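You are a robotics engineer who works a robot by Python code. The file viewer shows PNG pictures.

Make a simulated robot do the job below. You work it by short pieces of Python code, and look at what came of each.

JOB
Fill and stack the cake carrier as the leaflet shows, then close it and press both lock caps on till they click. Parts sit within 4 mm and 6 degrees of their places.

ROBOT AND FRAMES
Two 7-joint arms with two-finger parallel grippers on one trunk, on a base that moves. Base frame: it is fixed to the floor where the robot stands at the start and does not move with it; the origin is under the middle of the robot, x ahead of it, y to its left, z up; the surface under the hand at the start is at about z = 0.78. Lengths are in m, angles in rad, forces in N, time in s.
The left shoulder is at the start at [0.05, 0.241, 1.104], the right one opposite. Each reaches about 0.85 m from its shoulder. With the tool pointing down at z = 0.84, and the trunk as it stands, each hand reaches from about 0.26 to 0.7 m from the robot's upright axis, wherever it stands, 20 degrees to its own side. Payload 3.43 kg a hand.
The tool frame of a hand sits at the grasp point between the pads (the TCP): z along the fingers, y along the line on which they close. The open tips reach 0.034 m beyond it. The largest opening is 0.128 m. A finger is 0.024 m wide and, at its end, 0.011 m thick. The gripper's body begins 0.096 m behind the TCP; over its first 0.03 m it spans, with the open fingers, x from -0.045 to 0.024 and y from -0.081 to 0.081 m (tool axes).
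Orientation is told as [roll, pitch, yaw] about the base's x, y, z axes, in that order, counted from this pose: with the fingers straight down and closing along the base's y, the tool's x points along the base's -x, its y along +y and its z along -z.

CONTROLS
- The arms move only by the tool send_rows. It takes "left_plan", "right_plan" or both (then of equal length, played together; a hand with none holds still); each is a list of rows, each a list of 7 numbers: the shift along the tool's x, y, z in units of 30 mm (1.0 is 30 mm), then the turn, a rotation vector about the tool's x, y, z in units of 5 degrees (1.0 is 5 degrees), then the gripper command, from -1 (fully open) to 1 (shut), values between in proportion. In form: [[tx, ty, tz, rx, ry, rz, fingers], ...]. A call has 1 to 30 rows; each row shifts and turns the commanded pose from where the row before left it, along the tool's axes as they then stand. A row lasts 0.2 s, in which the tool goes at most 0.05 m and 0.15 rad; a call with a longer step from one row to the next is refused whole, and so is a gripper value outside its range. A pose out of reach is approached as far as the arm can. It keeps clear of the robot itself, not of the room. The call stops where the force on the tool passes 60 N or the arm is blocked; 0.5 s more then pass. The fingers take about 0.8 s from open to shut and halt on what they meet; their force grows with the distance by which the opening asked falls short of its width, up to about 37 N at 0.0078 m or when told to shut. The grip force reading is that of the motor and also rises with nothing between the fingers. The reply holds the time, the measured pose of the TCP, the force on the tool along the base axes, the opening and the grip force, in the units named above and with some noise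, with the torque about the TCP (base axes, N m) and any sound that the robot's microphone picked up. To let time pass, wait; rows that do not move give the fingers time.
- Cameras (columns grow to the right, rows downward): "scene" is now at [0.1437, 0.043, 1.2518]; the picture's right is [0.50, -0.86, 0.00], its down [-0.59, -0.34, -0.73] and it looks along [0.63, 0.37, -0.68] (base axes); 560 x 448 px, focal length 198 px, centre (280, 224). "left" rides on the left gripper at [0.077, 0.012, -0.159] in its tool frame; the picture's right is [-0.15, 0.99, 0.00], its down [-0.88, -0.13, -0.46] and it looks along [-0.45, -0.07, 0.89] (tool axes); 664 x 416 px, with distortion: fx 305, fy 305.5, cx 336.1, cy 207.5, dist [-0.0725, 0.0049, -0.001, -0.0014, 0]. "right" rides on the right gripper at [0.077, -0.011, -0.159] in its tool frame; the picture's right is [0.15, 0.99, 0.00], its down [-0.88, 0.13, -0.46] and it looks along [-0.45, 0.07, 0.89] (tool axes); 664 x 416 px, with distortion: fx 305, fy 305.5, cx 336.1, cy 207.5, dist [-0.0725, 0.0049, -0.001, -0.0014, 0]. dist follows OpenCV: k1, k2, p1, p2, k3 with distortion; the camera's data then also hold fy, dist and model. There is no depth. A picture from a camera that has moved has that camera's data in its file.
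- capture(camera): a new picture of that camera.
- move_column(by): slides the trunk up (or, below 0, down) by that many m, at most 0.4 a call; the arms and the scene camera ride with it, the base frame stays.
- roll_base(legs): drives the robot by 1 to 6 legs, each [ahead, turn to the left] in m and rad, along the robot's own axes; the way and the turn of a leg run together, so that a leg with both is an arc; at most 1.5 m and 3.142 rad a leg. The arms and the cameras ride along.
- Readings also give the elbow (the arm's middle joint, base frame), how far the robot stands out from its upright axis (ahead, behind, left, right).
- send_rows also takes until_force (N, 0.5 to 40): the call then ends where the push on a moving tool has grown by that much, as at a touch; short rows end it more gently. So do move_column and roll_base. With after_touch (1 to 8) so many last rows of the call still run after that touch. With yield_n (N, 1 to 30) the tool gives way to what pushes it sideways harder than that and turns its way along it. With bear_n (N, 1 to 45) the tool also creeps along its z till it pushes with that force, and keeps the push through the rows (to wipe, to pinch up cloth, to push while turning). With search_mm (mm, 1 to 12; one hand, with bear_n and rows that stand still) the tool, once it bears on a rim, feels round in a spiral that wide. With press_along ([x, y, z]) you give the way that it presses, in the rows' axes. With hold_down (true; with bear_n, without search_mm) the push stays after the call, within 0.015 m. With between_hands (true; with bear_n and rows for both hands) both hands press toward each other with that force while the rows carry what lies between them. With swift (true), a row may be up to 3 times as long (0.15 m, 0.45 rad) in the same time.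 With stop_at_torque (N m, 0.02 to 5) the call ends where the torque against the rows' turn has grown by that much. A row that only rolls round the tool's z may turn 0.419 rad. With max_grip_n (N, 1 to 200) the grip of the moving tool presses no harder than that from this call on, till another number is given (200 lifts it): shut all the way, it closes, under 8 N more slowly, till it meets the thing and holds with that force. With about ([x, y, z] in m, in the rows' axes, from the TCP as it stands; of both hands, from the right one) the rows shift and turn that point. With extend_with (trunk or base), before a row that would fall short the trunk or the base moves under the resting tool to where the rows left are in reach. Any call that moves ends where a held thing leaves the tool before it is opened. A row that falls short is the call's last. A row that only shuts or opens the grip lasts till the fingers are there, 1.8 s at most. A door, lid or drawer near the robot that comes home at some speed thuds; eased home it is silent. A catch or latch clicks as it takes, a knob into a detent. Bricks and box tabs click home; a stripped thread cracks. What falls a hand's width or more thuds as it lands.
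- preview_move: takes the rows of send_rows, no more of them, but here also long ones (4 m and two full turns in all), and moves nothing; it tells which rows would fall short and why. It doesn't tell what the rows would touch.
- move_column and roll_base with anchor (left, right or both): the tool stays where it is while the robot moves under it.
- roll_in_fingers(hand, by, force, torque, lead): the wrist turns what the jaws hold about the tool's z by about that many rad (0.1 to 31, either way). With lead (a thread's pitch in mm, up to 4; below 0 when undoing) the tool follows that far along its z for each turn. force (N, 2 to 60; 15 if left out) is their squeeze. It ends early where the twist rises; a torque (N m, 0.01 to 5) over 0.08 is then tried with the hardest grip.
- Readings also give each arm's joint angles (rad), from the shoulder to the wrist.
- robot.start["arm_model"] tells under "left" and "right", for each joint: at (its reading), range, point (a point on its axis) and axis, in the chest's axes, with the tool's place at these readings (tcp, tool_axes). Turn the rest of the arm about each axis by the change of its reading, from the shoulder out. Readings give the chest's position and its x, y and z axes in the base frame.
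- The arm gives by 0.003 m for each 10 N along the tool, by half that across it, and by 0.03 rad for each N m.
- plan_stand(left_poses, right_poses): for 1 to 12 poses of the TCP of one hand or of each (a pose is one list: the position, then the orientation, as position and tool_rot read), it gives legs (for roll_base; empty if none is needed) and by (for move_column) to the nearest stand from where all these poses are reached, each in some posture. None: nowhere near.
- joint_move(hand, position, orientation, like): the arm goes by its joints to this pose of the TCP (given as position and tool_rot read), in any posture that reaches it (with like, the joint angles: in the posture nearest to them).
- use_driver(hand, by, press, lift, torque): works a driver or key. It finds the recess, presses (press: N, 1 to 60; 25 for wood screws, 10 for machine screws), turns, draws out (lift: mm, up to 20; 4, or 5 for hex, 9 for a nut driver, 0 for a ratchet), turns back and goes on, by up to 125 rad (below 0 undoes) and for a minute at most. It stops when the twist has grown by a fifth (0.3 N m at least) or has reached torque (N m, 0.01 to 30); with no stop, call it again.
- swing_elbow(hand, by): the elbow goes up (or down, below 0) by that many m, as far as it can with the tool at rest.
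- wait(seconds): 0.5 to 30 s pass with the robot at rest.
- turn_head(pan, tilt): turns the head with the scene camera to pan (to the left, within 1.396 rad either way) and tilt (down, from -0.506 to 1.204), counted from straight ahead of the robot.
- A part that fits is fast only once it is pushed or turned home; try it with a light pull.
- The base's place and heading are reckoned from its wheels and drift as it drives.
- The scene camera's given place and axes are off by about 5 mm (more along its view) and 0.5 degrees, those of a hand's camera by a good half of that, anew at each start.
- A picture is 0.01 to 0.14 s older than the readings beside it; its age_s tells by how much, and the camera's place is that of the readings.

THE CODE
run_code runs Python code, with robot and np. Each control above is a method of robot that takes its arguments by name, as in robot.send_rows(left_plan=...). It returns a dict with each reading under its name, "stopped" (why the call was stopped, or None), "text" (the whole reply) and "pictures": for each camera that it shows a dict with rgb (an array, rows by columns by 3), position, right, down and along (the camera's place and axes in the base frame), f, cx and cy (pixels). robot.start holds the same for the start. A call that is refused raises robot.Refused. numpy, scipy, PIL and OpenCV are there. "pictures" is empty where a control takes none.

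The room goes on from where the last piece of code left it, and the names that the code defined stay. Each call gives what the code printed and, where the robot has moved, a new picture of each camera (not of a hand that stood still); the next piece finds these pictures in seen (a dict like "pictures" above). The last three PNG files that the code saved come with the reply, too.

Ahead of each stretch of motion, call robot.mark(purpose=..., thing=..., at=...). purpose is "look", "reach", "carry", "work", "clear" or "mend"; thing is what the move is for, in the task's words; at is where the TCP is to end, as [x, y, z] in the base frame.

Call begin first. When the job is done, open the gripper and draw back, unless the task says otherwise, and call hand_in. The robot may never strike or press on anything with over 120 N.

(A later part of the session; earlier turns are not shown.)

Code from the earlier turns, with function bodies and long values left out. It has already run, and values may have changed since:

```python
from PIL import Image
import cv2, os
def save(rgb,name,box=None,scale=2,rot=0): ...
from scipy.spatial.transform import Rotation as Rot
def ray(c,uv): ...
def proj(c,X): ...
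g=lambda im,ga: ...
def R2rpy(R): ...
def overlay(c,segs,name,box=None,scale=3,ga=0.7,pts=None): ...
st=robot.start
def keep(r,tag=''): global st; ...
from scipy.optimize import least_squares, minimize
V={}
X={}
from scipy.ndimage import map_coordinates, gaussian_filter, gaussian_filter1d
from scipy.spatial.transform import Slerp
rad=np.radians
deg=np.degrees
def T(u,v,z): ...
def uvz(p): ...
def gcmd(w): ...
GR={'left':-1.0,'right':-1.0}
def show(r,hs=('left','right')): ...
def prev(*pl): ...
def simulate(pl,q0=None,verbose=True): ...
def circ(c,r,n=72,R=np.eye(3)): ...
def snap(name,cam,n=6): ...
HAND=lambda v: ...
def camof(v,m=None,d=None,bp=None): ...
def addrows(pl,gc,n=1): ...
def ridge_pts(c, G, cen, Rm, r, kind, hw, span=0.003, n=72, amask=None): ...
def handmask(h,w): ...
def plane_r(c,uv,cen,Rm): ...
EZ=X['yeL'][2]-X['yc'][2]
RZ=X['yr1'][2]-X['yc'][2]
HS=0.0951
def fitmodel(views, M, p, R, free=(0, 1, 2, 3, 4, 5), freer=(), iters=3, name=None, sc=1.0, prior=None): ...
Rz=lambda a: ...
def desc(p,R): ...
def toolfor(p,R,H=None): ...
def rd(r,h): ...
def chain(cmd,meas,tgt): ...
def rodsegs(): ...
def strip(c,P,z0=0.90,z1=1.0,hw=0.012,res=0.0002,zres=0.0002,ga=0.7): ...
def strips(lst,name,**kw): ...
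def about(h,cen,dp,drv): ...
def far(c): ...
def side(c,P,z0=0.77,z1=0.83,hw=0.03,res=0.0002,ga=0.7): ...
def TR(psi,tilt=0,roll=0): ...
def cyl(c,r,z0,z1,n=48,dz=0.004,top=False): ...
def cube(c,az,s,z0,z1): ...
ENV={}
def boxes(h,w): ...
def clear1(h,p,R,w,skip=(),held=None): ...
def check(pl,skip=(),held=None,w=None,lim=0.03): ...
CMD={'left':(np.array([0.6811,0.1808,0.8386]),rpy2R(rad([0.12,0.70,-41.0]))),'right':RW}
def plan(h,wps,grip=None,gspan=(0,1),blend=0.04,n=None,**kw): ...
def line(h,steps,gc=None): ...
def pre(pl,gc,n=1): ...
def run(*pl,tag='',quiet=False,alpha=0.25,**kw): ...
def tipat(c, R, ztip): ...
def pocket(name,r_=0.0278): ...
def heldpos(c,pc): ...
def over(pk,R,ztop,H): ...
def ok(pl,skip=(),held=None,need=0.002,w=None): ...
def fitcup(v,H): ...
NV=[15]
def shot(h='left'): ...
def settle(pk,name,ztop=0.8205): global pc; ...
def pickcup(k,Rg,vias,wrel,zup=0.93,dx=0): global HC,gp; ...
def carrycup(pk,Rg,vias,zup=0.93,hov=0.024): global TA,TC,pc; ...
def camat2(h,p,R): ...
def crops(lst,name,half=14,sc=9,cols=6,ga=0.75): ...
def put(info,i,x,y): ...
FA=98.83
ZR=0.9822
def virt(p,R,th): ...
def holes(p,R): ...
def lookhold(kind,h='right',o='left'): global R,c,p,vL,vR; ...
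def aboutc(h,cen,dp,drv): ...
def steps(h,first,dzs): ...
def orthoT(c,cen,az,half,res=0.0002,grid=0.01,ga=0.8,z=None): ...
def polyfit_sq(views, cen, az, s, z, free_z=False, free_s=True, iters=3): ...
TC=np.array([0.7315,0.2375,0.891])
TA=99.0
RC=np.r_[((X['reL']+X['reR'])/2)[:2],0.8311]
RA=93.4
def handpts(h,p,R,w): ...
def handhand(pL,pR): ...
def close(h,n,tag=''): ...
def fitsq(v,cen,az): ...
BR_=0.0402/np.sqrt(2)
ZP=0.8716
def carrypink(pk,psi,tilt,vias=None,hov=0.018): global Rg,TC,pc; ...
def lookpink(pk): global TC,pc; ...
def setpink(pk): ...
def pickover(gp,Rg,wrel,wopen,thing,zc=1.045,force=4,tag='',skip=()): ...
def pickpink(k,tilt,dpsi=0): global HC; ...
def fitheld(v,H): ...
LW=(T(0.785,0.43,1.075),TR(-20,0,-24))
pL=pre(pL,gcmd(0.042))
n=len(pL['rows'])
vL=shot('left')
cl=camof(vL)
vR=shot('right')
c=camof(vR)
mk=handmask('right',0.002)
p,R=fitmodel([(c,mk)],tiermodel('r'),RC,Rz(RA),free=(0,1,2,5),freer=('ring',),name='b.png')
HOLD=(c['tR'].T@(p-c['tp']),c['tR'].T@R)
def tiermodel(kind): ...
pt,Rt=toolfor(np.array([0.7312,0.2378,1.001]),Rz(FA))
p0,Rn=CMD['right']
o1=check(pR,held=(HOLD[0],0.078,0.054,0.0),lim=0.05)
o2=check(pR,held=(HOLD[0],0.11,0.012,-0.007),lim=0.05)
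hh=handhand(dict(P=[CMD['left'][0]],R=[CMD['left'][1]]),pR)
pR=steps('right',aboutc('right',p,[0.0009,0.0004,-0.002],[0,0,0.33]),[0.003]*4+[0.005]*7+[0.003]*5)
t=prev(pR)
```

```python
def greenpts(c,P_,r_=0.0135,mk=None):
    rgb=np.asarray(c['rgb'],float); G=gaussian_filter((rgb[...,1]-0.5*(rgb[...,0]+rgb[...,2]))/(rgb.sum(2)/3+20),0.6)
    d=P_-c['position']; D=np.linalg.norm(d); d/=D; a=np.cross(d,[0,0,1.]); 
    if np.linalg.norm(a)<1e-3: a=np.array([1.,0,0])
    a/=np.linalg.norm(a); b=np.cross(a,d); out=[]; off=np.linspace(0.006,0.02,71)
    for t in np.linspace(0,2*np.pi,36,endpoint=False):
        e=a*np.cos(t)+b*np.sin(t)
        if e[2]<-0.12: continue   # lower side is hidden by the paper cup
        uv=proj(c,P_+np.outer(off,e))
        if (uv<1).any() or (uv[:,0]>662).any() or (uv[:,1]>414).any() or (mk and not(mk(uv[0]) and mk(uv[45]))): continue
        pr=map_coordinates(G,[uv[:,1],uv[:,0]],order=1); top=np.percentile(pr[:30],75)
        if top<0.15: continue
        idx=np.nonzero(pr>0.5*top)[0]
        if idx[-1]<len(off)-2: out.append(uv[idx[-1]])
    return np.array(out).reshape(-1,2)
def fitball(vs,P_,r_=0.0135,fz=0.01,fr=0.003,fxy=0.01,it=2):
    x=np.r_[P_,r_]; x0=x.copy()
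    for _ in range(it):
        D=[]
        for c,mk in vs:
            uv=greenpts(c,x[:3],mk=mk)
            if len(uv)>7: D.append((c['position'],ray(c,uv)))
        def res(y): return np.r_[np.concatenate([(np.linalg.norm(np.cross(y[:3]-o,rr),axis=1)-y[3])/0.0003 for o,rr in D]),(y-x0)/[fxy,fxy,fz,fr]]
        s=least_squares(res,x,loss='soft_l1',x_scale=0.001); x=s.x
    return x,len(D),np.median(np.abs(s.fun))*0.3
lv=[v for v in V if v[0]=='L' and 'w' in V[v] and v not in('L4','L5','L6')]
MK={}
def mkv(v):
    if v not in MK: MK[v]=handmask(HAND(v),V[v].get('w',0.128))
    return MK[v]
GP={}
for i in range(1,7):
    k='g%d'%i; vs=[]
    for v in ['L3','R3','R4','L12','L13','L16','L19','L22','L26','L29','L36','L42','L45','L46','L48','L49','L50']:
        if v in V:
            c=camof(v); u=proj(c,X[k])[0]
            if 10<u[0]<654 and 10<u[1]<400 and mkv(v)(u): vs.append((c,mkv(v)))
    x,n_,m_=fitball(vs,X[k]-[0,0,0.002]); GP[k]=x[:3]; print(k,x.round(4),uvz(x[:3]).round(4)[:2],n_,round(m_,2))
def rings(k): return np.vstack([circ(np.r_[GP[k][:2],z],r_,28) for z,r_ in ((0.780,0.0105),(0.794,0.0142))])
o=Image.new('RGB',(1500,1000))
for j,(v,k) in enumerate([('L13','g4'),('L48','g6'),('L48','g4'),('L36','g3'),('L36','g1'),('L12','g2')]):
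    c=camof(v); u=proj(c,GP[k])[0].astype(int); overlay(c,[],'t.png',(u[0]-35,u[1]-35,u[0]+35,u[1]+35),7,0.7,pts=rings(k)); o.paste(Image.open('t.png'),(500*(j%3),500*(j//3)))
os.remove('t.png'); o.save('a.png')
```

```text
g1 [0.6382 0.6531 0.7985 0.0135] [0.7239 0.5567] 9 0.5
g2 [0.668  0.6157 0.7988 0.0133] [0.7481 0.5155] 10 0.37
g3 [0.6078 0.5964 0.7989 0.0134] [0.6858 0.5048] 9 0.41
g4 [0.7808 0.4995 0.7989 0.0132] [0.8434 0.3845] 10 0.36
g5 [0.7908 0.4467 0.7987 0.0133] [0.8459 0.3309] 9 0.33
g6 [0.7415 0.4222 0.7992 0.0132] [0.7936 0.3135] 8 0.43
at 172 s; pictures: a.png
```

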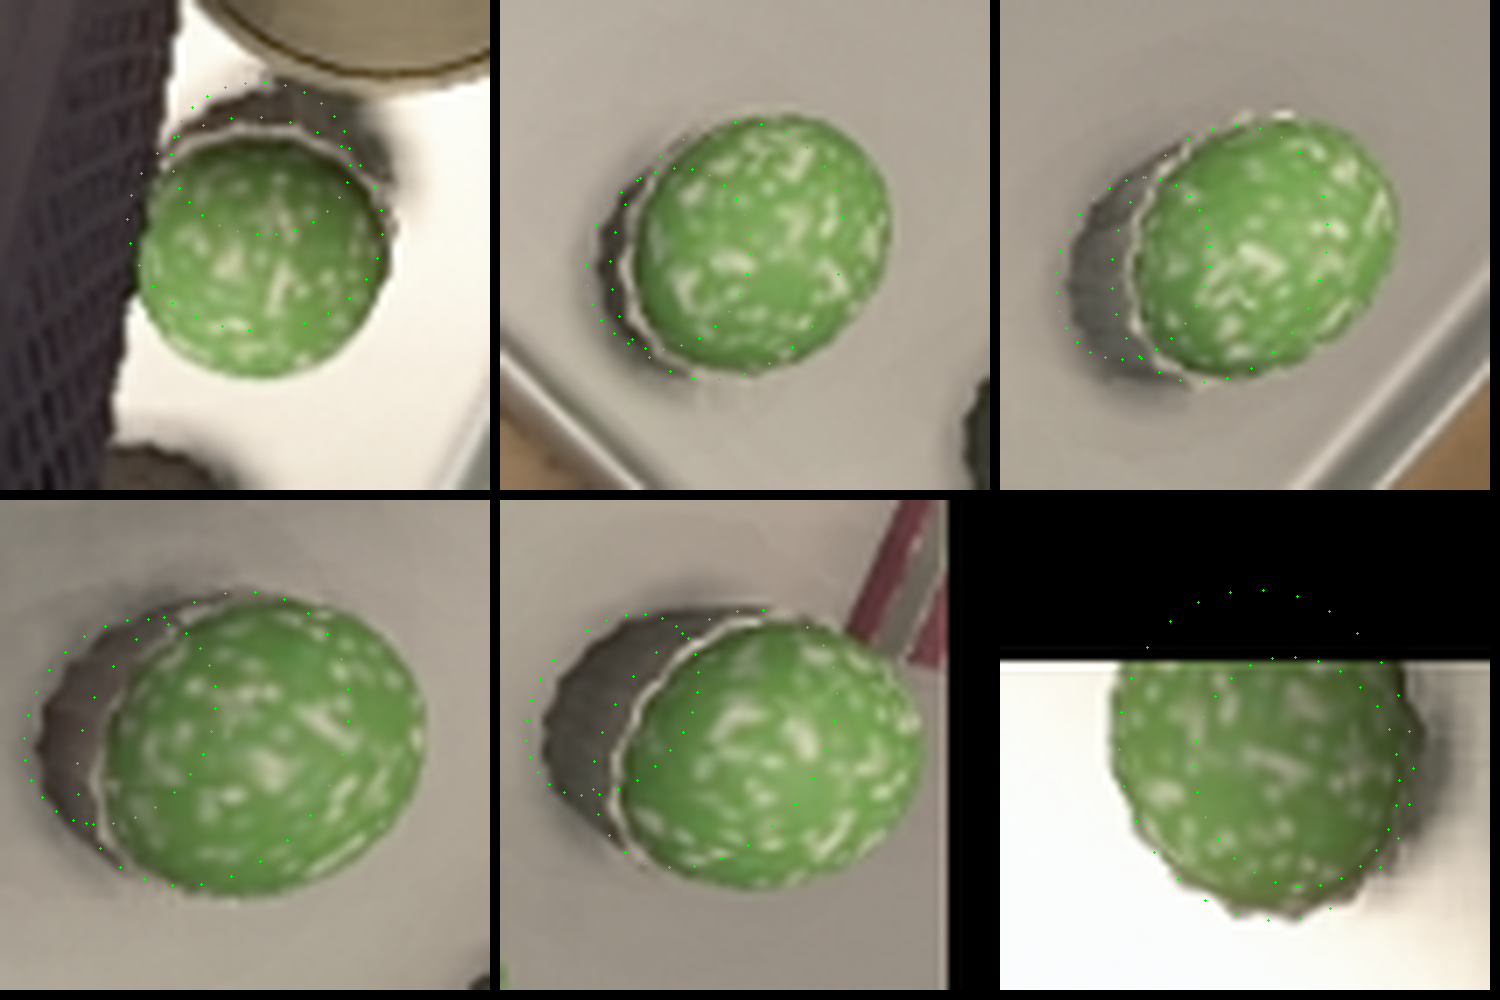

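```python
TC=np.array([0.7313,0.238,0.9435]); TA=98.7
ENV['stack']=np.vstack([cyl(TC,r_,0.785,0.9435,160) for r_ in (0.0757,0.078)])
def ball(c):
    o=[circ(c+[0,0,0.0135*np.sin(a)],0.0135*np.cos(a),28) for a in np.linspace(0,1.5,6)]+[circ(c-[0,0,0.0043],0.0142,28),circ(c-[0,0,0.01],0.0125,28)]
    return np.vstack(o)
for k in GP: GP[k][2]=0.7988; ENV[k]=ball(GP[k])
cs=np.array([[0.605,0.3765],[0.835,0.412],[0.781,0.761],[0.552,0.727]]); cm_=cs.mean(0)
ENV['tray']=np.array([np.r_[a+(b-a)*s+(cm_-(a+b)/2)/np.linalg.norm(cm_-(a+b)/2)*ins,z] for a,b in zip(cs,np.roll(cs,1,0)) for s in np.linspace(0,1,120) for ins,z in ((0,0.793),(0.005,0.793),(0.007,0.785))])
ZG=0.9116; ZT=0.7905
def gpocket(a): return TC+Rz(TA-90+a)@np.array([0.0444,0,RZ])
def gH(off): return np.array([off,0,0.034-(0.7988-ZT)])
def mincl(p,R,w,skip=()):
    o=clear1('left',p,R,w,skip); k=min(o,key=lambda k:o[k][0]); return o[k][0],k
order=[(60,60,1),(0,0,1),(300,-60,1),(240,60,-1),(180,0,-1),(120,-60,-1)]
PLAN=[]; tmp=[]
for a,psi,sg in order:
    best=None
    for d in range(-12,13,3):
        for off in (0,0.002,0.003,0.004,0.005,0.0055):
            R=TR(psi+0.6+d); m,k=mincl(over(gpocket(a),R,ZG,gH(sg*off)),R,0.034)
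            sc=min(m,0.0055)-0.3*off-1e-5*abs(d)
            if best is None or sc>best[0]: best=(sc,psi+0.6+d,sg*off,m,k)
    PLAN.append([a,best[1],best[2]]); print(a,best[1:]); ENV['t%d'%a]=ball(np.r_[gpocket(a)[:2],ZG]); tmp.append('t%d'%a)
for k in tmp: del ENV[k]
for k in GP:
    print(k,[(psi,round(mincl(over(GP[k],TR(psi),0.7988,gH(0)),TR(psi),0.042,skip=(k,))[0]*1000)) for psi in range(-90,91,15)])
```

```text
60 (60.6, 0, np.float64(0.008989064067999921), 'stack')
0 (-11.4, 0, np.float64(0.0045493988420071615), 't60')
300 (-71.4, 0, np.float64(0.004234950120130139), 't0')
240 (48.6, 0, np.float64(0.00425363386339539), 't300')
180 (-11.4, 0, np.float64(0.004549398842007178), 't240')
120 (-59.4, -0.005, np.float64(0.004389210246464309), 't60')
g1 [(-90, 15), (-75, 19), (-60, 16), (-45, 17), (-30, 15), (-15, 8), (0, 1), (15, 0), (30, 2), (45, 0), (60, 1), (75, 7), (90, 15)]
g2 [(-90, 15), (-75, 17), (-60, 15), (-45, 17), (-30, 15), (-15, 8), (0, 1), (15, 0), (30, 2), (45, 0), (60, 1), (75, 7), (90, 15)]
g3 [(-90, -1), (-75, -2), (-60, -2), (-45, 0), (-30, 4), (-15, 10), (0, 17), (15, 11), (30, 5), (45, 0), (60, -2), (75, -2), (90, -1)]
g4 [(-90, 3), (-75, 1), (-60, 2), (-45, 4), (-30, 7), (-15, 6), (0, 7), (15, 6), (30, 6), (45, 4), (60, 2), (75, 1), (90, 3)]
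g5 [(-90, 1), (-75, 0), (-60, 0), (-45, 2), (-30, 3), (-15, 2), (0, 4), (15, 2), (30, 2), (45, 2), (60, 0), (75, 0), (90, 1)]
g6 [(-90, 7), (-75, 0), (-60, -3), (-45, -3), (-30, -3), (-15, -3), (0, -3), (15, -3), (30, -3), (45, -3), (60, -3), (75, -10), (90, 1)]
at 172 s; pictures: none, as the robot has not moved
```

```python
RW2=(T(0.755,-0.15,1.07),TR(-20,0,20))
print(proj(camat2('right',*RW2),[X['rodR'],X['rodL'],TC,TC+[0,0,0.04]]).round(0))
p0,Rn=CMD['right']; GR['right']=gcmd(0.026)
pR=plan('right',[(np.r_[p0[:2],1.05],Rn),(T(0.67,-0.02,1.07),TR(-70,0,8)),RW2],grip=gcmd(0.036),blend=[0.04,0.06],acc=0.014)
pR=pre(pR,gcmd(0.026)); ok(pR)
k='g4'; Rg=TR(10); gp=over(GP[k],Rg,0.7988,gH(0))
pL=plan('left',[(np.r_[gp[:2],0.90],Rg),(gp,Rg)],grip=gcmd(0.040),blend=0.04,acc=0.012,n=len(pR['rows'])); ok(pL)
assert handhand(pL,pR)>0.04
robot.mark(purpose='reach',thing='green cake',at=[float(x) for x in gp])
r=run(pL,pR,tag='reachG4')
def fitg(v,cen):
    c=camof(v); x,n_,m_=fitball([(c,handmask('left',V[v]['w']-0.003))],cen,0.0133,fz=1e-5,fr=0.0004); print('ball',x.round(4),round(m_,2),'in tool',heldpos(c,x[:3]).round(4)); return c,x[:3]
v=shot(); c,pc=fitg(v,GP[k])
def closeL(n=4,tag=''):
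    r=run(addrows(dict(h='left',rows=[],P=[CMD['left'][0]],R=[CMD['left'][1]],g=1.0),1.0,2),tag=tag,max_grip_n=n)
    if st['left_gripper_force']<2: r=keep(robot.wait(seconds=0.5)); show(r,['left'])
if abs(heldpos(c,pc)[1])<0.004:
    closeL(4,'graspG4')
    v=shot(); c,pc=fitg(v,pc); HC=heldpos(c,pc); del ENV[k]
    u=proj(c,pc)[0].astype(int); overlay(c,[],'a.png',(u[0]-45,u[1]-45,u[0]+45,u[1]+45),8,0.7,pts=np.vstack([circ(pc-[0,0,0.0043],0.0142,28),circ(pc-[0,0,0.0173],0.0105,28)]))
```

```text
[[485. 103.]
 [612.  63.]
 [525.  75.]
 [556.  80.]]
clear: stack 0.0101 fin-1@1 | rows 18
arm-leaflet margin 0.135 q end [ 1.63  0.51 -1.43  1.01 -1.34  1.53 -2.47]
clear: g4 0.0059 tip-1@17, g5 0.0081 tip-1@17, tray 0.0173 tip-1@18 | rows 18
arm-leaflet margin 0.053 q end [ 1.35  0.61 -1.75  0.8   1.66 -1.23  0.56]
hand-hand 0.149
left meas-cmd mm [-1.4 -2.5  0.7] deg [ 0.31  0.16 -0.11]
right meas-cmd mm [-1.6 -2.4 -1.3] deg [ 0.3   0.05 -0.13]
t=176.5 stopped=None
 left p=[0.7794, 0.497, 0.8252] uvz=[0.8417 0.3822 0.8252] rpy=[ 0.34  0.06 17.99] F=[0.7, 0.3, -0.2] M=[-0.04, -0.01, -0.02] w=0.0405 gf=0.1 elbow uvz=[0.572 0.475 1.158] q=[1.346, 0.614, -1.733, 0.808, 1.635, -1.236, 0.569]
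 right p=[0.767, -0.0445, 1.0687] uvz=[ 0.7531 -0.1521  1.0687] rpy=[ 20.28   0.11 -12.03] F=[-0.2, 0.6, 0.0] M=[0.02, -0.01, 0.03] w=0.0357 gf=0.0 elbow uvz=[ 0.439 -0.3    1.237] q=[1.621, 0.518, -1.412, 1.021, -1.347, 1.532, -2.471]
 chest z 1.2212
 left joints allow a turn about the tool's z of: [3.491, -2.443]
 right joints allow a turn about the tool's z of: [5.585, -0.524]
ball [0.781  0.4979 0.7988 0.0137] 0.18 in tool [-0.001   0.0006  0.0261]
left meas-cmd mm [ 0.4  1.4 -0.2] deg [ 0.09  0.01 -0.2 ]
t=178.8 stopped=None
 left p=[0.7808, 0.5003, 0.8245] uvz=[0.8435 0.3853 0.8245] rpy=[ 0.17  0.   17.88] F=[-0.3, -0.2, 0.5] M=[0.02, -0.03, -0.02] w=0.0294 gf=4.5 elbow uvz=[0.572 0.475 1.158] q=[1.344, 0.618, -1.73, 0.808, 1.635, -1.236, 0.565]
 chest z 1.2212
 left_mean force: [-0.04, -0.11, 0.03]
 right_mean force: [-0.08, 0.0, -0.03]
 left joints allow a turn about the tool's z of: [3.491, -2.443]
ball [0.7808 0.5004 0.7988 0.0134] 0.11 in tool [-0.0005  0.0005  0.025 ]
at 179 s; pictures: scene, right, left, a.png
```

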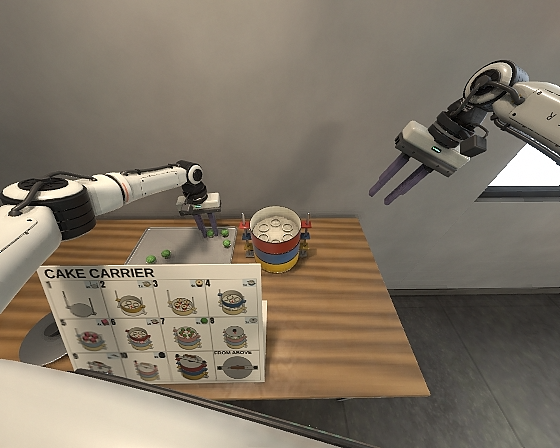

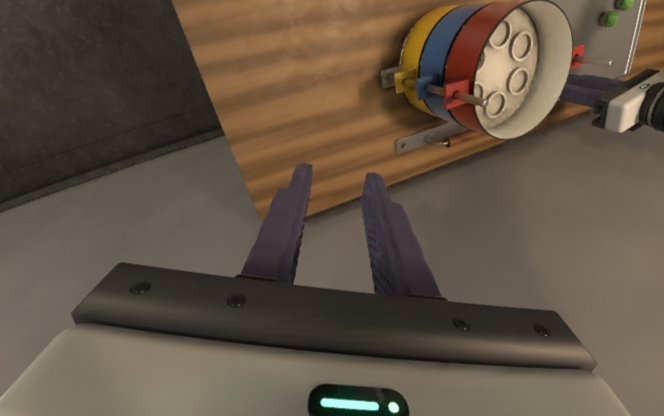

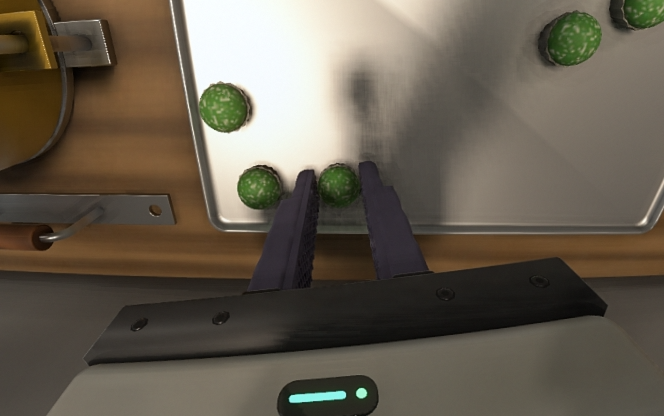

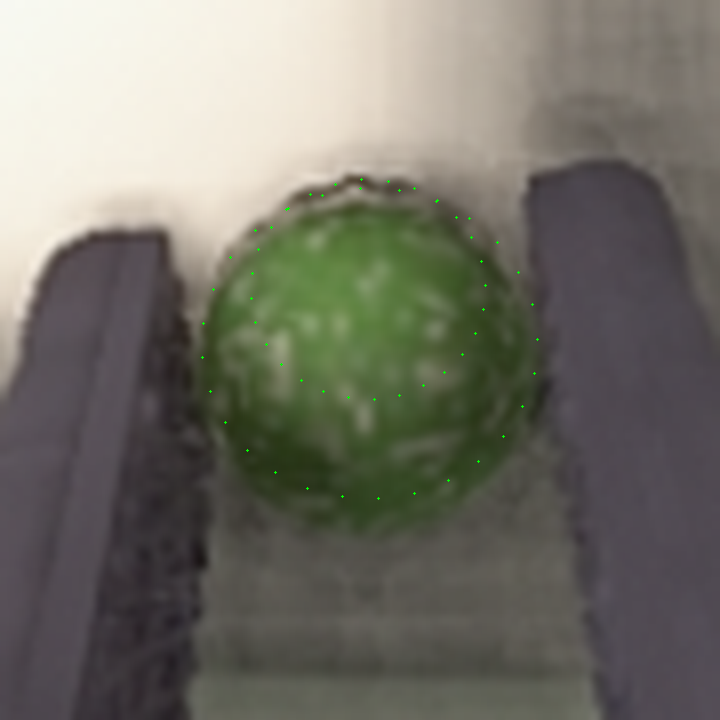

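```python
def lookg(a,free_az=True):
    global TC,TA,pc
    v=shot(); c=camof(v); c,pc=fitg(v,c['tp']+c['tR']@HC)
    M=[m for m in tiermodel('r') if m[6]!='hole']
    p,R=fitmodel([(c,handmask('left',V[v]['w']))],M[:1],TC,Rz(TA),free=(0,1,2),prior=[.003,.003,.0007,1,1,1]); print(desc(p,R))
    TC=p.copy(); print('offset',(gpocket(a)-pc).round(4),'ball z',pc[2].round(4))
    overlay(c,[],'a.png',(170,0,500,290),3.2,0.75,pts=np.vstack([circ(gpocket(b),0.0164,30) for b in range(0,360,60)]+[circ(TC,0.0759)]))
def carryg(a,psi,hov=0.020):
    Rg=TR(psi); hv=over(gpocket(a),Rg,ZG+hov,HC); p0,Rn=CMD['left']; sl=Slerp([0,1],Rot.from_matrix([Rn,Rg]))
    A,B=uvz(p0),uvz(hv); b=np.r_[hv[:2],1.055]
    if A[1]>0.43: wps=[(np.r_[p0[:2],0.87],Rn),(T(0.5*(A[0]+B[0]),0.37,1.055),sl(0.7).as_matrix()),(b,Rg),(hv,Rg)]
    else: wps=[(np.r_[p0[:2],0.87],Rn),(np.r_[p0[:2],1.055],sl(0.6).as_matrix()),(b,Rg),(hv,Rg)]
    pL=plan('left',wps,blend=[0.025,0.06,0.04],acc=0.014)
    ok(pL,held=(HC,0.0147,0.0175,0.0135))
    assert handhand(pL,dict(P=[CMD['right'][0]],R=[CMD['right'][1]]))>0.03
    robot.mark(purpose='carry',thing='green cake',at=[float(hv[0]),float(hv[1]),float(hv[2]-hov)])
    r=run(pL,tag='carryG%d'%a)
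    lookg(a)
def setg(a):
    c=camof('L%d'%NV[0]); d=(gpocket(a)-pc)[:2]+0.5*(c['tp']-CMD['left'][0])[:2]; dz=pc[2]-ZG
    pL=line('left',[[d[0],d[1],-0.004]]+[[0,0,-(dz-0.004-0.003)/3]]*3+[[0,0,-0.002]]*4)
    r=run(pL,tag='placeG%d'%a,until_force=2.0)
    lookg(a); ENV['t%d'%a]=ball(pc)
carryg(60,60.6)
```

```text
clear: stack 0.0166 held@14, tray 0.0182 held@1, g5 0.0251 held@1 | rows 16
arm-leaflet margin 0.055 q end [ 1.6   0.4  -1.73  1.18  1.65 -1.45  2.04]
hand-hand 0.176
left meas-cmd mm [ 1.1  0.1 -0.3] deg [-0.04 -0.11 -0.  ]
t=182.6 stopped=None
 left p=[0.7488, 0.2789, 0.9563] uvz=[0.7806 0.1706 0.9563] rpy=[-0.11  0.   68.7 ] F=[-0.1, 1.0, 0.2] M=[-0.01, 0.02, 0.03] w=0.0294 gf=4.4 elbow uvz=[0.597 0.406 1.23 ] q=[1.607, 0.394, -1.745, 1.178, 1.663, -1.433, 2.032]
 chest z 1.2243
 left joints allow a turn about the tool's z of: [4.887, -0.873]
ball [0.7497 0.279  0.9306 0.0134] 0.08 in tool [-0.0004  0.0004  0.025 ]
fit n 81 med 0.05 mm {}
[0.7314 0.2395 0.9429] az 98.70 tilt(x,y) [0. 0.]
offset [-0.0022  0.0019 -0.032 ] ball z 0.9306
at 183 s; pictures: scene, left, a.png
```

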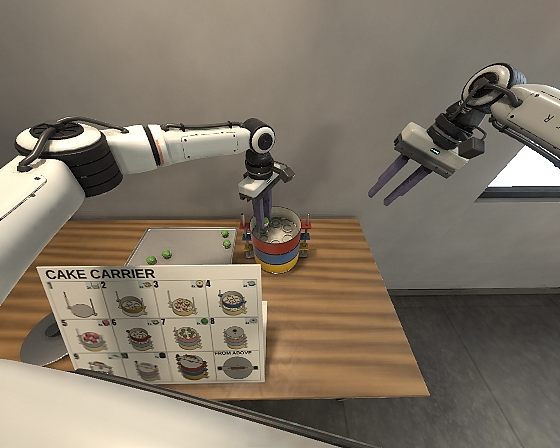

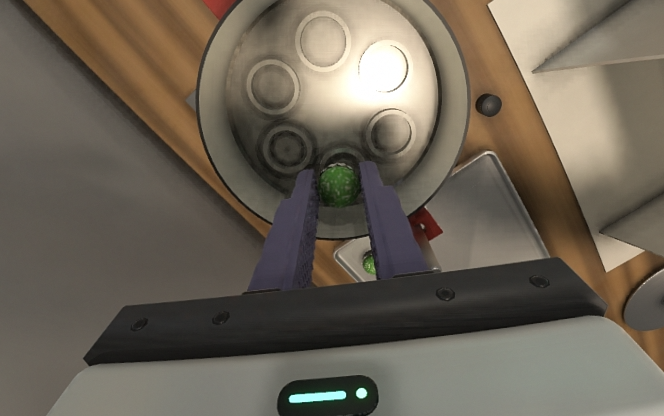

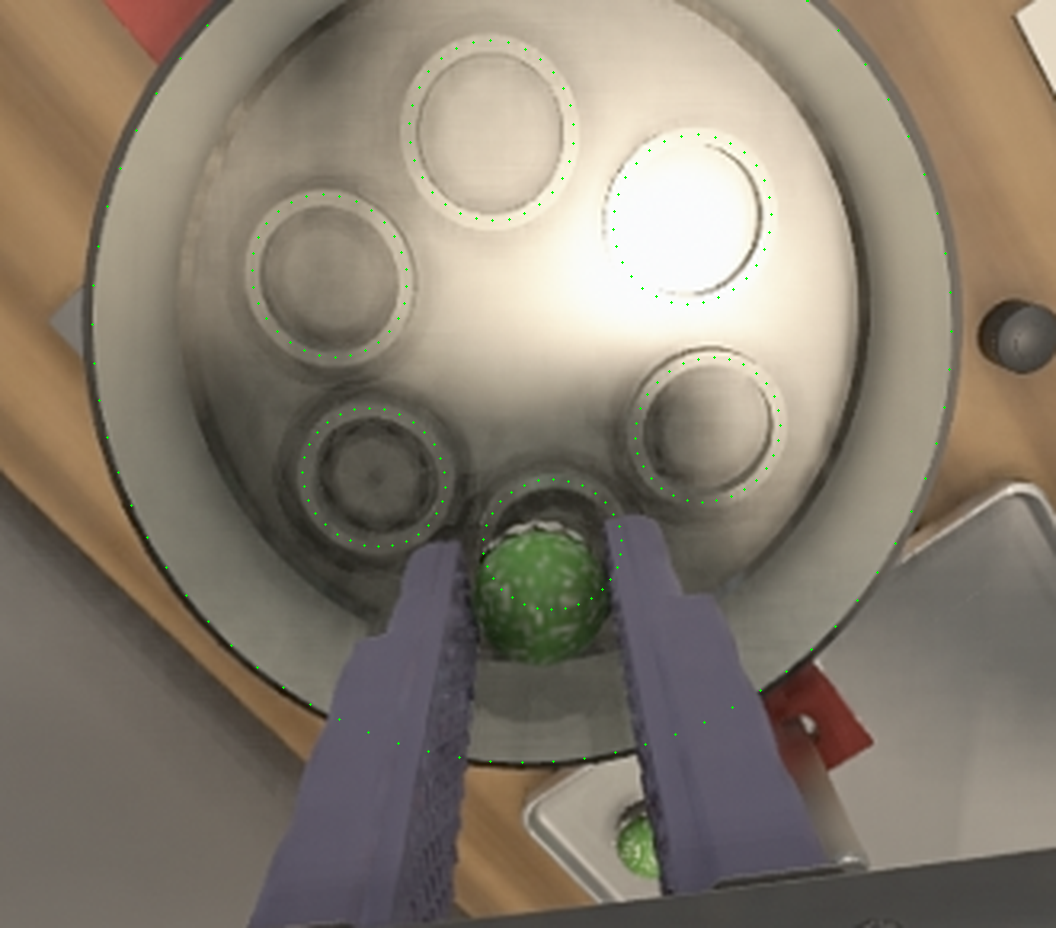

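```python
setg(60)
```

```text
left meas-cmd mm [ 0.3 -0.4  0. ] deg [-0.03 -0.08 -0.  ]
t=184.7 stopped=stopped in row 8 (left hand): the force on the tool changed by as much as was asked; the commanded pose now lies on the row's line, as far along as the tool got
 left p=[0.747, 0.2801, 0.9366] uvz=[0.779  0.1721 0.9366] rpy=[-0.11  0.   68.7 ] F=[1.1, 0.5, 0.1] M=[0.05, 0.0, 0.0] w=0.0294 gf=4.7 elbow uvz=[0.597 0.406 1.221] q=[1.571, 0.398, -1.751, 1.18, 1.639, -1.403, 2.037]
 chest z 1.2242
 left joints allow a turn about the tool's z of: [4.887, -0.873]
 stopped in row 8 (left hand): the force on the tool changed by as much as was asked; the commanded pose now lies on the row's line, as far along as the tool got
ball [0.747  0.28   0.9112 0.0134] 0.08 in tool [-0.0005  0.0006  0.025 ]
fit n 77 med 0.05 mm {}
[0.7307 0.2395 0.9429] az 98.70 tilt(x,y) [0. 0.]
offset [-0.0001  0.0009 -0.0125] ball z 0.9112
at 185 s; pictures: scene, left, a.png
```

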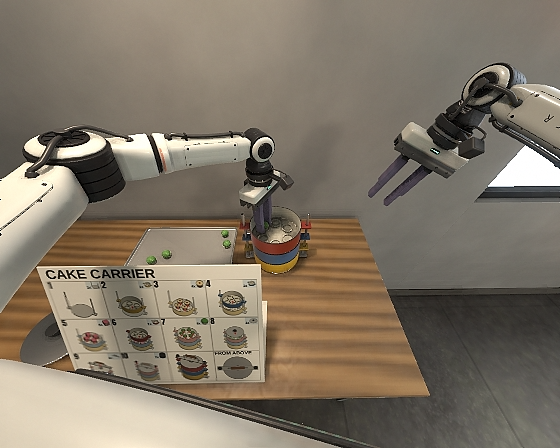

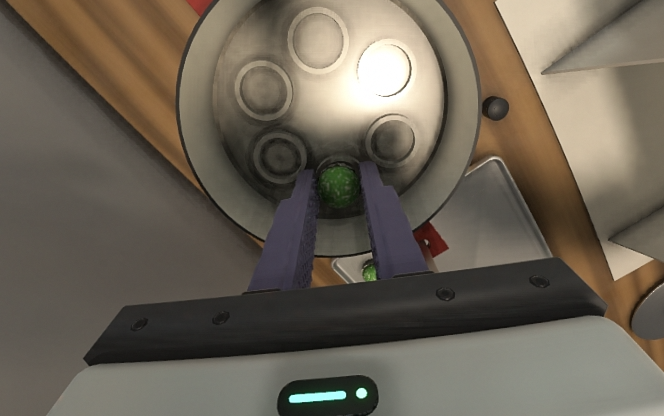

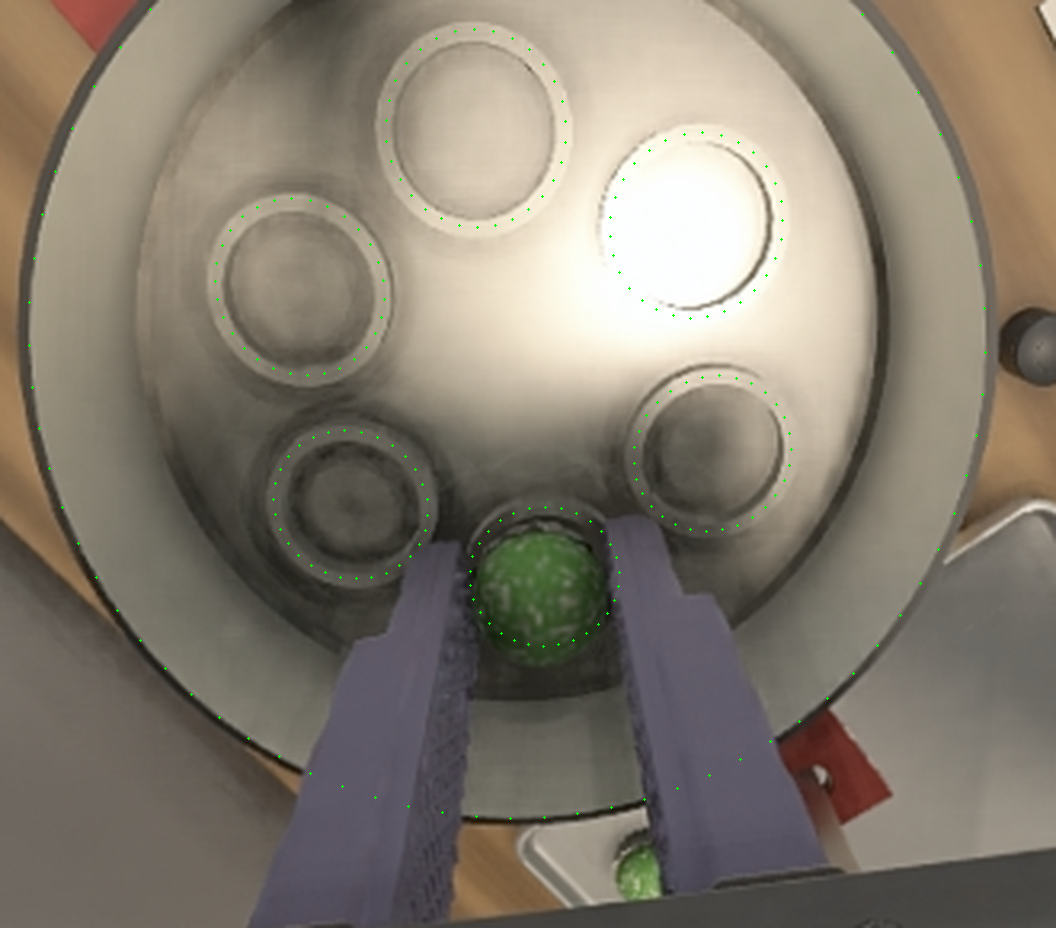

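```python
def pickover(gp,Rg,wrel,wopen,thing,zc=1.045,force=4,tag='',skip=()):
    p0,Rn=CMD['left']; GR['left']=gcmd(wrel); sl=Slerp([0,1],Rot.from_matrix([Rn,Rg])); a,b=uvz(p0),uvz(gp)
    if b[1]>0.43:
        wps=[(np.r_[p0[:2],zc],Rn),(T(0.5*(a[0]+b[0]),0.35,zc),sl(0.5).as_matrix()),(np.r_[gp[:2],0.89],Rg),(gp,Rg)]; bl=[0.04,0.06,0.035]
    else:
        wps=[(np.r_[p0[:2],zc],Rn),(np.r_[gp[:2],zc],sl(0.75).as_matrix()),(np.r_[gp[:2],0.89],Rg),(gp,Rg)]; bl=[0.04,0.05,0.02]
    pL=plan('left',wps,grip=gcmd(wopen),gspan=(1.0,2.5),blend=bl,acc=0.014)
    pL=pre(pL,gcmd(wrel)); ok(pL,skip=skip)
    assert handhand(pL,dict(P=[CMD['right'][0]],R=[CMD['right'][1]]))>0.03
    robot.mark(purpose='reach',thing=thing,at=[float(x) for x in gp])
    r=run(addrows(pL,1.0,2),tag=tag,max_grip_n=force)
    if st['left_gripper_force']<2: r=keep(robot.wait(seconds=0.5)); show(r,['left'])
def pickg(k,psi,off,wopen=0.040):
    global HC
    Rg=TR(psi); gp=over(GP[k],Rg,0.7988,gH(off))
    pickover(gp,Rg,0.0355,wopen,'green cake',tag='grasp'+k)
    v=shot(); c,pc=fitg(v,GP[k]); HC=heldpos(c,pc); del ENV[k]
    assert 0.026<st['left_grip_width']<0.032
pickg('g5',0,0.002,0.039)
carryg(0,-11.4)
```

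```text
clear: t60 0.0033 tip-1@1, g5 0.0053 tip+1@18, tray 0.0054 tip-1@18, stack 0.0075 fin+1@1, rodL 0.0223 tip+1@5, g6 0.0282 tip-1@18 | rows 18
arm-leaflet margin 0.052 q end [ 1.34  0.5  -1.73  0.75  1.62 -1.24  0.46]
hand-hand 0.178
left meas-cmd mm [-0.3 -0.1  0.3] deg [0.02 0.24 0.15]
t=191.6 stopped=None
 left p=[0.7925, 0.4469, 0.8248] uvz=[0.8476 0.3308 0.8248] rpy=[0.06 0.23 8.25] F=[0.1, -1.1, 0.8] M=[0.01, 0.01, 0.0] w=0.0294 gf=3.2 elbow uvz=[0.584 0.438 1.156] q=[1.34, 0.492, -1.724, 0.737, 1.627, -1.25, 0.454]
 chest z 1.2240
 left_mean force: [0.05, -0.03, -0.12]
 right_mean force: [-0.04, -0.01, 0.23]
 left joints allow a turn about the tool's z of: [3.316, -2.443]
ball [0.7915 0.4468 0.7988 0.0132] 0.07 in tool [ 0.0018 -0.0001  0.0251]
clear: stack 0.0149 fin+1@15, t60 0.0157 held@15, tray 0.0167 held@1, g6 0.0260 held@1 | rows 15
arm-leaflet margin 0.055 q end [ 1.57  0.23 -1.7   0.92  1.65 -1.47  0.69]
hand-hand 0.164
left meas-cmd mm [ 0.4 -0.5  1.6] deg [-0.11  0.01  0.15]
t=195.0 stopped=None
 left p=[0.7769, 0.2457, 0.9583] uvz=[0.8038 0.1338 0.9583] rpy=[-0.11  0.   -3.15] F=[-0.6, 0.3, 0.0] M=[-0.02, -0.01, -0.01] w=0.0294 gf=3.6 elbow uvz=[0.598 0.355 1.218] q=[1.567, 0.234, -1.677, 0.923, 1.635, -1.482, 0.691]
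 chest z 1.2198
 left joints allow a turn about the tool's z of: [3.665, -2.269]
ball [0.7749 0.2458 0.9324 0.0132] 0.01 in tool [ 0.0018 -0.0004  0.0251]
fit n 82 med 0.05 mm {}
[0.7316 0.2386 0.9429] az 98.70 tilt(x,y) [0. 0.]
offset [ 0.0005 -0.0005 -0.0337] ball z 0.9324
at 195 s; pictures: scene, left, a.png
```

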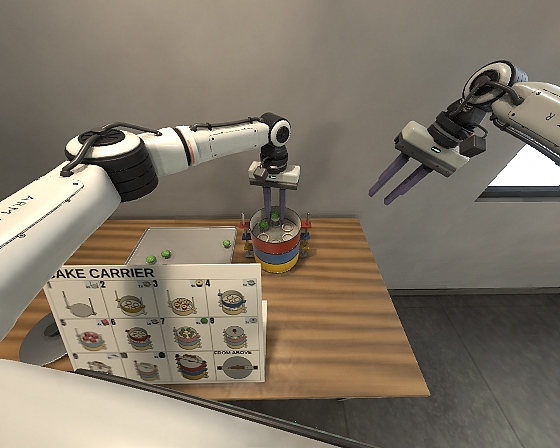

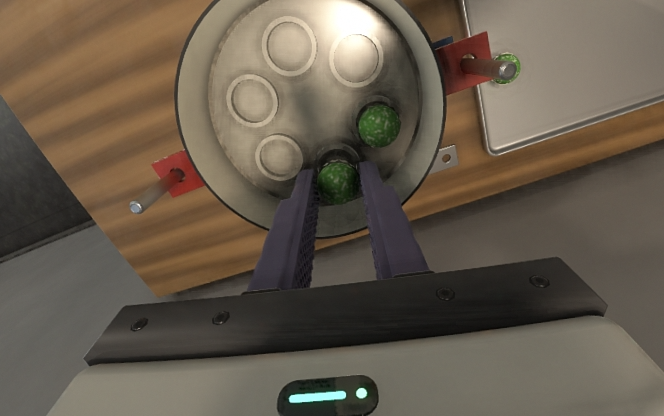

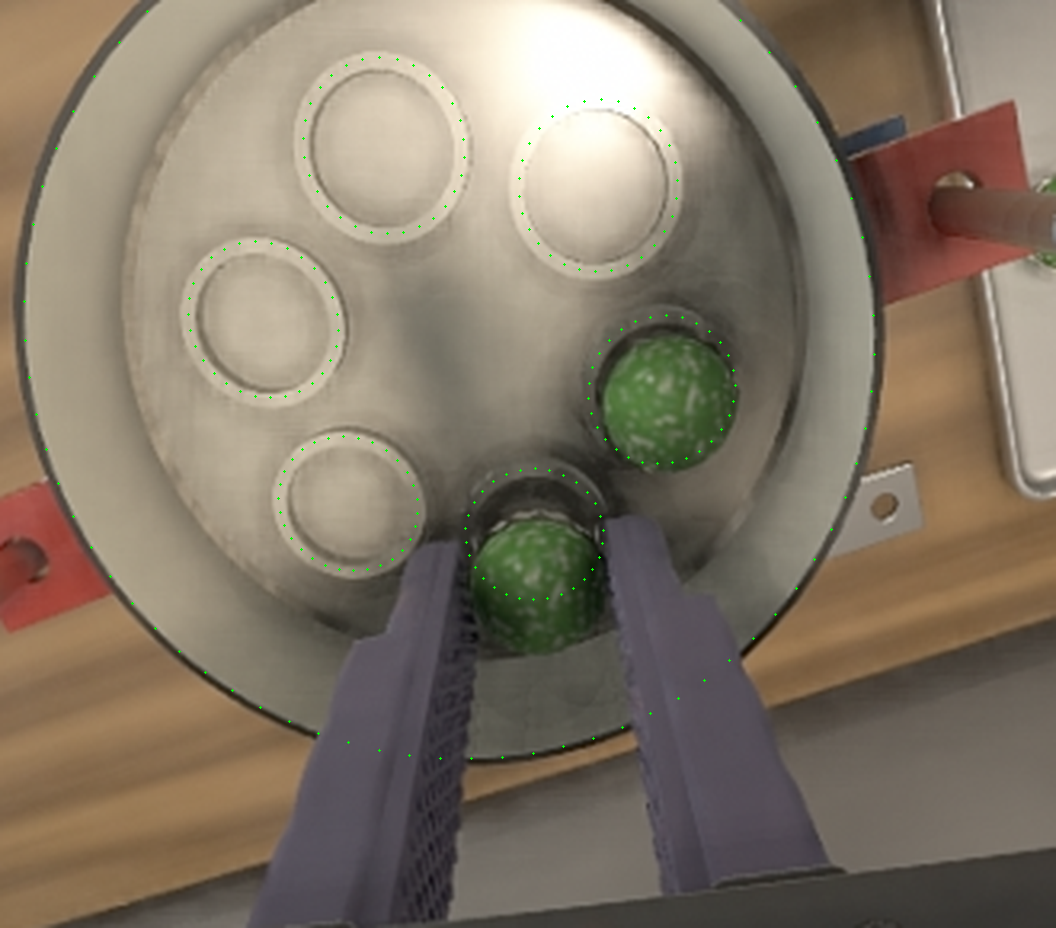

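```python
def seated(a): 
    assert st['stopped'] and abs(pc[2]-ZG)<0.0022 and np.linalg.norm((gpocket(a)-pc)[:2])<0.0025
ENV['ears']=np.array([np.r_[X[k][:2],z]+Rz(FA)@np.array([a,b,0]) for k in ('rodL','rodR') for z in (0.785,0.831,0.8835,0.936) for a in (-0.013,0,0.013) for b in (-0.013,0,0.013)])
setg(0); seated(0)
pickg('g6',-90,0.0015,0.039)
carryg(300,-71.4)
```

```text
left meas-cmd mm [0.7 0.2 0. ] deg [-0.09  0.    0.11]
t=197.0 stopped=stopped in row 7 (left hand): the force on the tool changed by as much as was asked; the commanded pose now lies on the row's line, as far along as the tool got
 left p=[0.7779, 0.2458, 0.9371] uvz=[0.8048 0.1337 0.9371] rpy=[-0.11  0.   -3.15] F=[-0.8, -0.8, 0.0] M=[0.02, 0.0, 0.03] w=0.0294 gf=3.4 elbow uvz=[0.599 0.351 1.213] q=[1.536, 0.22, -1.702, 0.897, 1.634, -1.438, 0.679]
 chest z 1.2240
 left joints allow a turn about the tool's z of: [3.665, -2.269]
 stopped in row 7 (left hand): the force on the tool changed by as much as was asked; the commanded pose now lies on the row's line, as far along as the tool got
ball [0.7766 0.2455 0.9113 0.0133] 0.1 in tool [ 0.0018 -0.0004  0.0251]
fit n 79 med 0.05 mm {}
[0.7319 0.2391 0.9429] az 98.70 tilt(x,y) [0. 0.]
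offset [-0.0008  0.0003 -0.0127] ball z 0.9113
clear: stack 0.0017 fin+1@1, t0 0.0033 tip-1@1, g6 0.0053 tip+1@20, tray 0.0055 tip+1@20, t60 0.0064 tip+1@1, ears 0.0266 bulge@19, rodL 0.0298 tip-1@10 | rows 20
arm-leaflet margin 0.055 q end [ 1.35  0.65 -1.73  1.16  1.52 -1.23 -0.84]
hand-hand 0.166
left meas-cmd mm [ 1.4 -0.3 -0.6] deg [ 0.1  -0.28 -0.26]
t=205.2 stopped=None
 left p=[0.7432, 0.4204, 0.8239] uvz=[0.795  0.3115 0.8239] rpy=[ 2.900e-01  6.000e-02 -8.216e+01] F=[-0.2, -0.1, -0.7] M=[-0.03, 0.0, 0.0] w=0.0288 gf=4.9 elbow uvz=[0.57  0.485 1.163] q=[1.342, 0.649, -1.731, 1.147, 1.52, -1.222, -0.853]
 chest z 1.2243
 left_mean force: [-0.07, -0.01, -0.02]
 right_mean force: [-0.08, 0.02, 0.07]
 left joints allow a turn about the tool's z of: [2.094, -3.84]
ball [0.7451 0.4215 0.7988 0.0132] 0.13 in tool [0.0006 0.0011 0.0245]
clear: tray 0.0015 held@1, stack 0.0161 fin+1@16, t0 0.0165 held@16, ears 0.0263 bulge@1 | rows 16
arm-leaflet margin 0.058 q end [ 1.56  0.16 -1.67  0.94  1.62 -1.48 -0.26]
hand-hand 0.139
left meas-cmd mm [-0.2  1.3 -2.2] deg [ 0.   0.  -0.3]
t=208.9 stopped=None
 left p=[0.7587, 0.2047, 0.9539] uvz=[0.78   0.0958 0.9539] rpy=[  0.    0.  -63.6] F=[0.0, -0.9, 0.8] M=[0.0, 0.0, -0.05] w=0.0292 gf=4.3 elbow uvz=[0.597 0.335 1.215] q=[1.557, 0.159, -1.674, 0.942, 1.623, -1.478, -0.267]
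 chest z 1.2230
 left joints allow a turn about the tool's z of: [2.618, -3.316]
ball [0.7589 0.2049 0.9293 0.0133] 0.09 in tool [0.0009 0.0003 0.0245]
fit n 81 med 0.00 mm {}
[0.7311 0.2393 0.9423] az 98.70 tilt(x,y) [0. 0.]
offset [-0.0001 -0.0003 -0.0312] ball z 0.9293
at 209 s; pictures: scene, left, a.png
```

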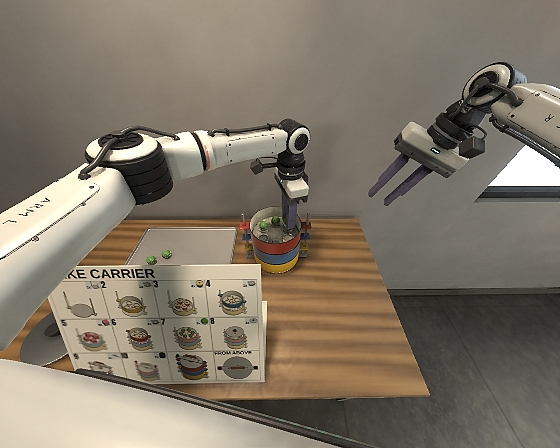

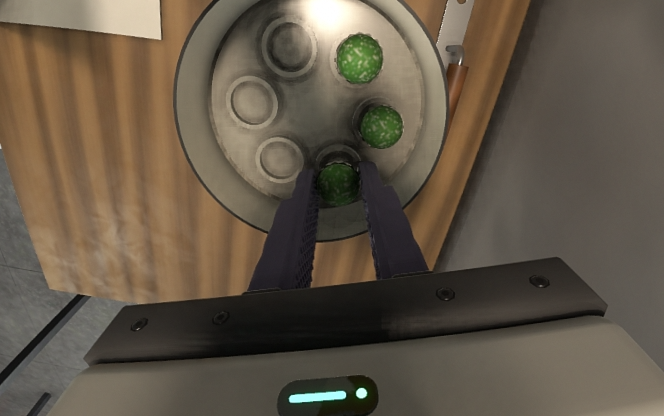

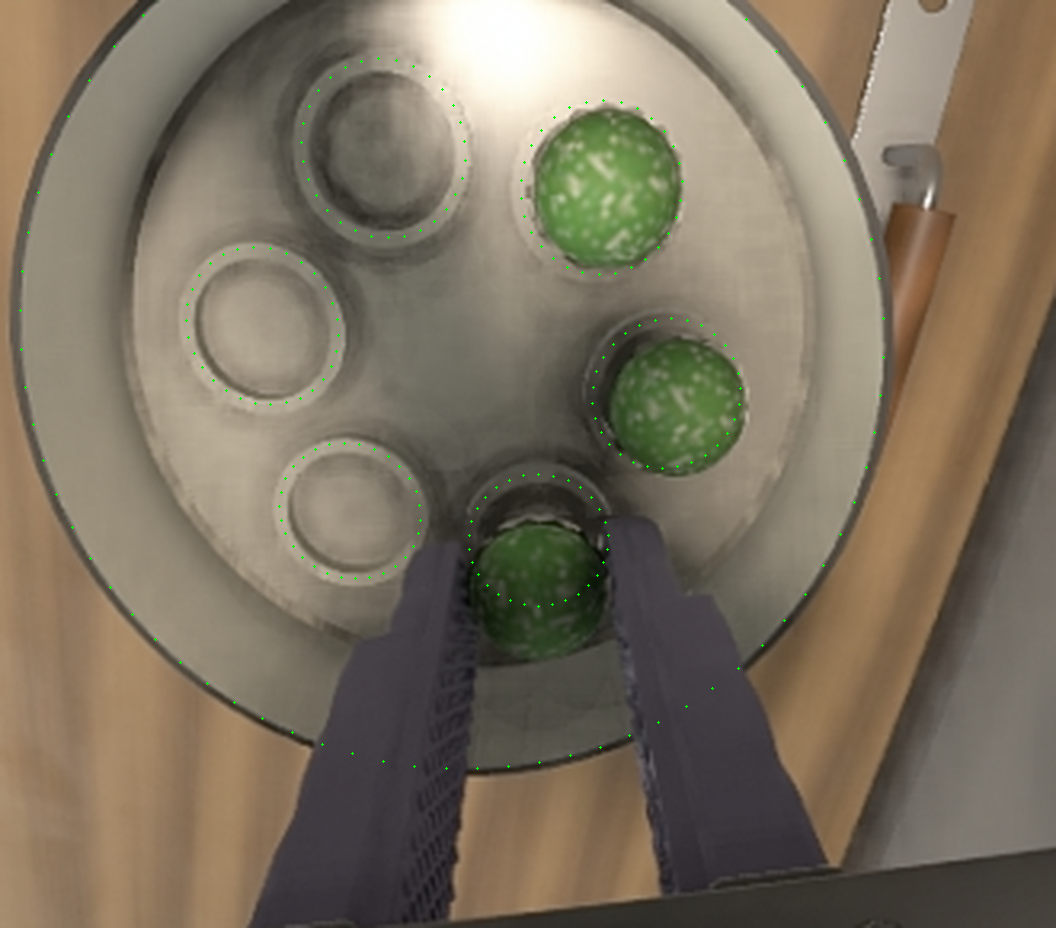

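```python
setg(300); seated(300)
```

```text
left meas-cmd mm [0.8 0.2 0. ] deg [ 0.    0.   -0.22]
t=211.1 stopped=stopped in row 8 (left hand): the force on the tool changed by as much as was asked; the commanded pose now lies on the row's line, as far along as the tool got
 left p=[0.7597, 0.2037, 0.9356] uvz=[0.7808 0.0946 0.9356] rpy=[  0.    0.  -63.6] F=[-0.2, 1.2, 0.2] M=[0.0, -0.01, 0.04] w=0.0290 gf=4.6 elbow uvz=[0.599 0.331 1.206] q=[1.524, 0.155, -1.676, 0.934, 1.6, -1.452, -0.271]
 chest z 1.2229
 left joints allow a turn about the tool's z of: [2.618, -3.142]
 stopped in row 8 (left hand): the force on the tool changed by as much as was asked; the commanded pose now lies on the row's line, as far along as the tool got
ball [0.7594 0.205  0.9112 0.0134] 0.09 in tool [0.0013 0.0004 0.0245]
fit n 80 med 0.05 mm {}
[0.7321 0.2386 0.943 ] az 98.70 tilt(x,y) [0. 0.]
offset [ 0.0004 -0.001  -0.0125] ball z 0.9112
at 211 s; pictures: scene, left, a.png
```

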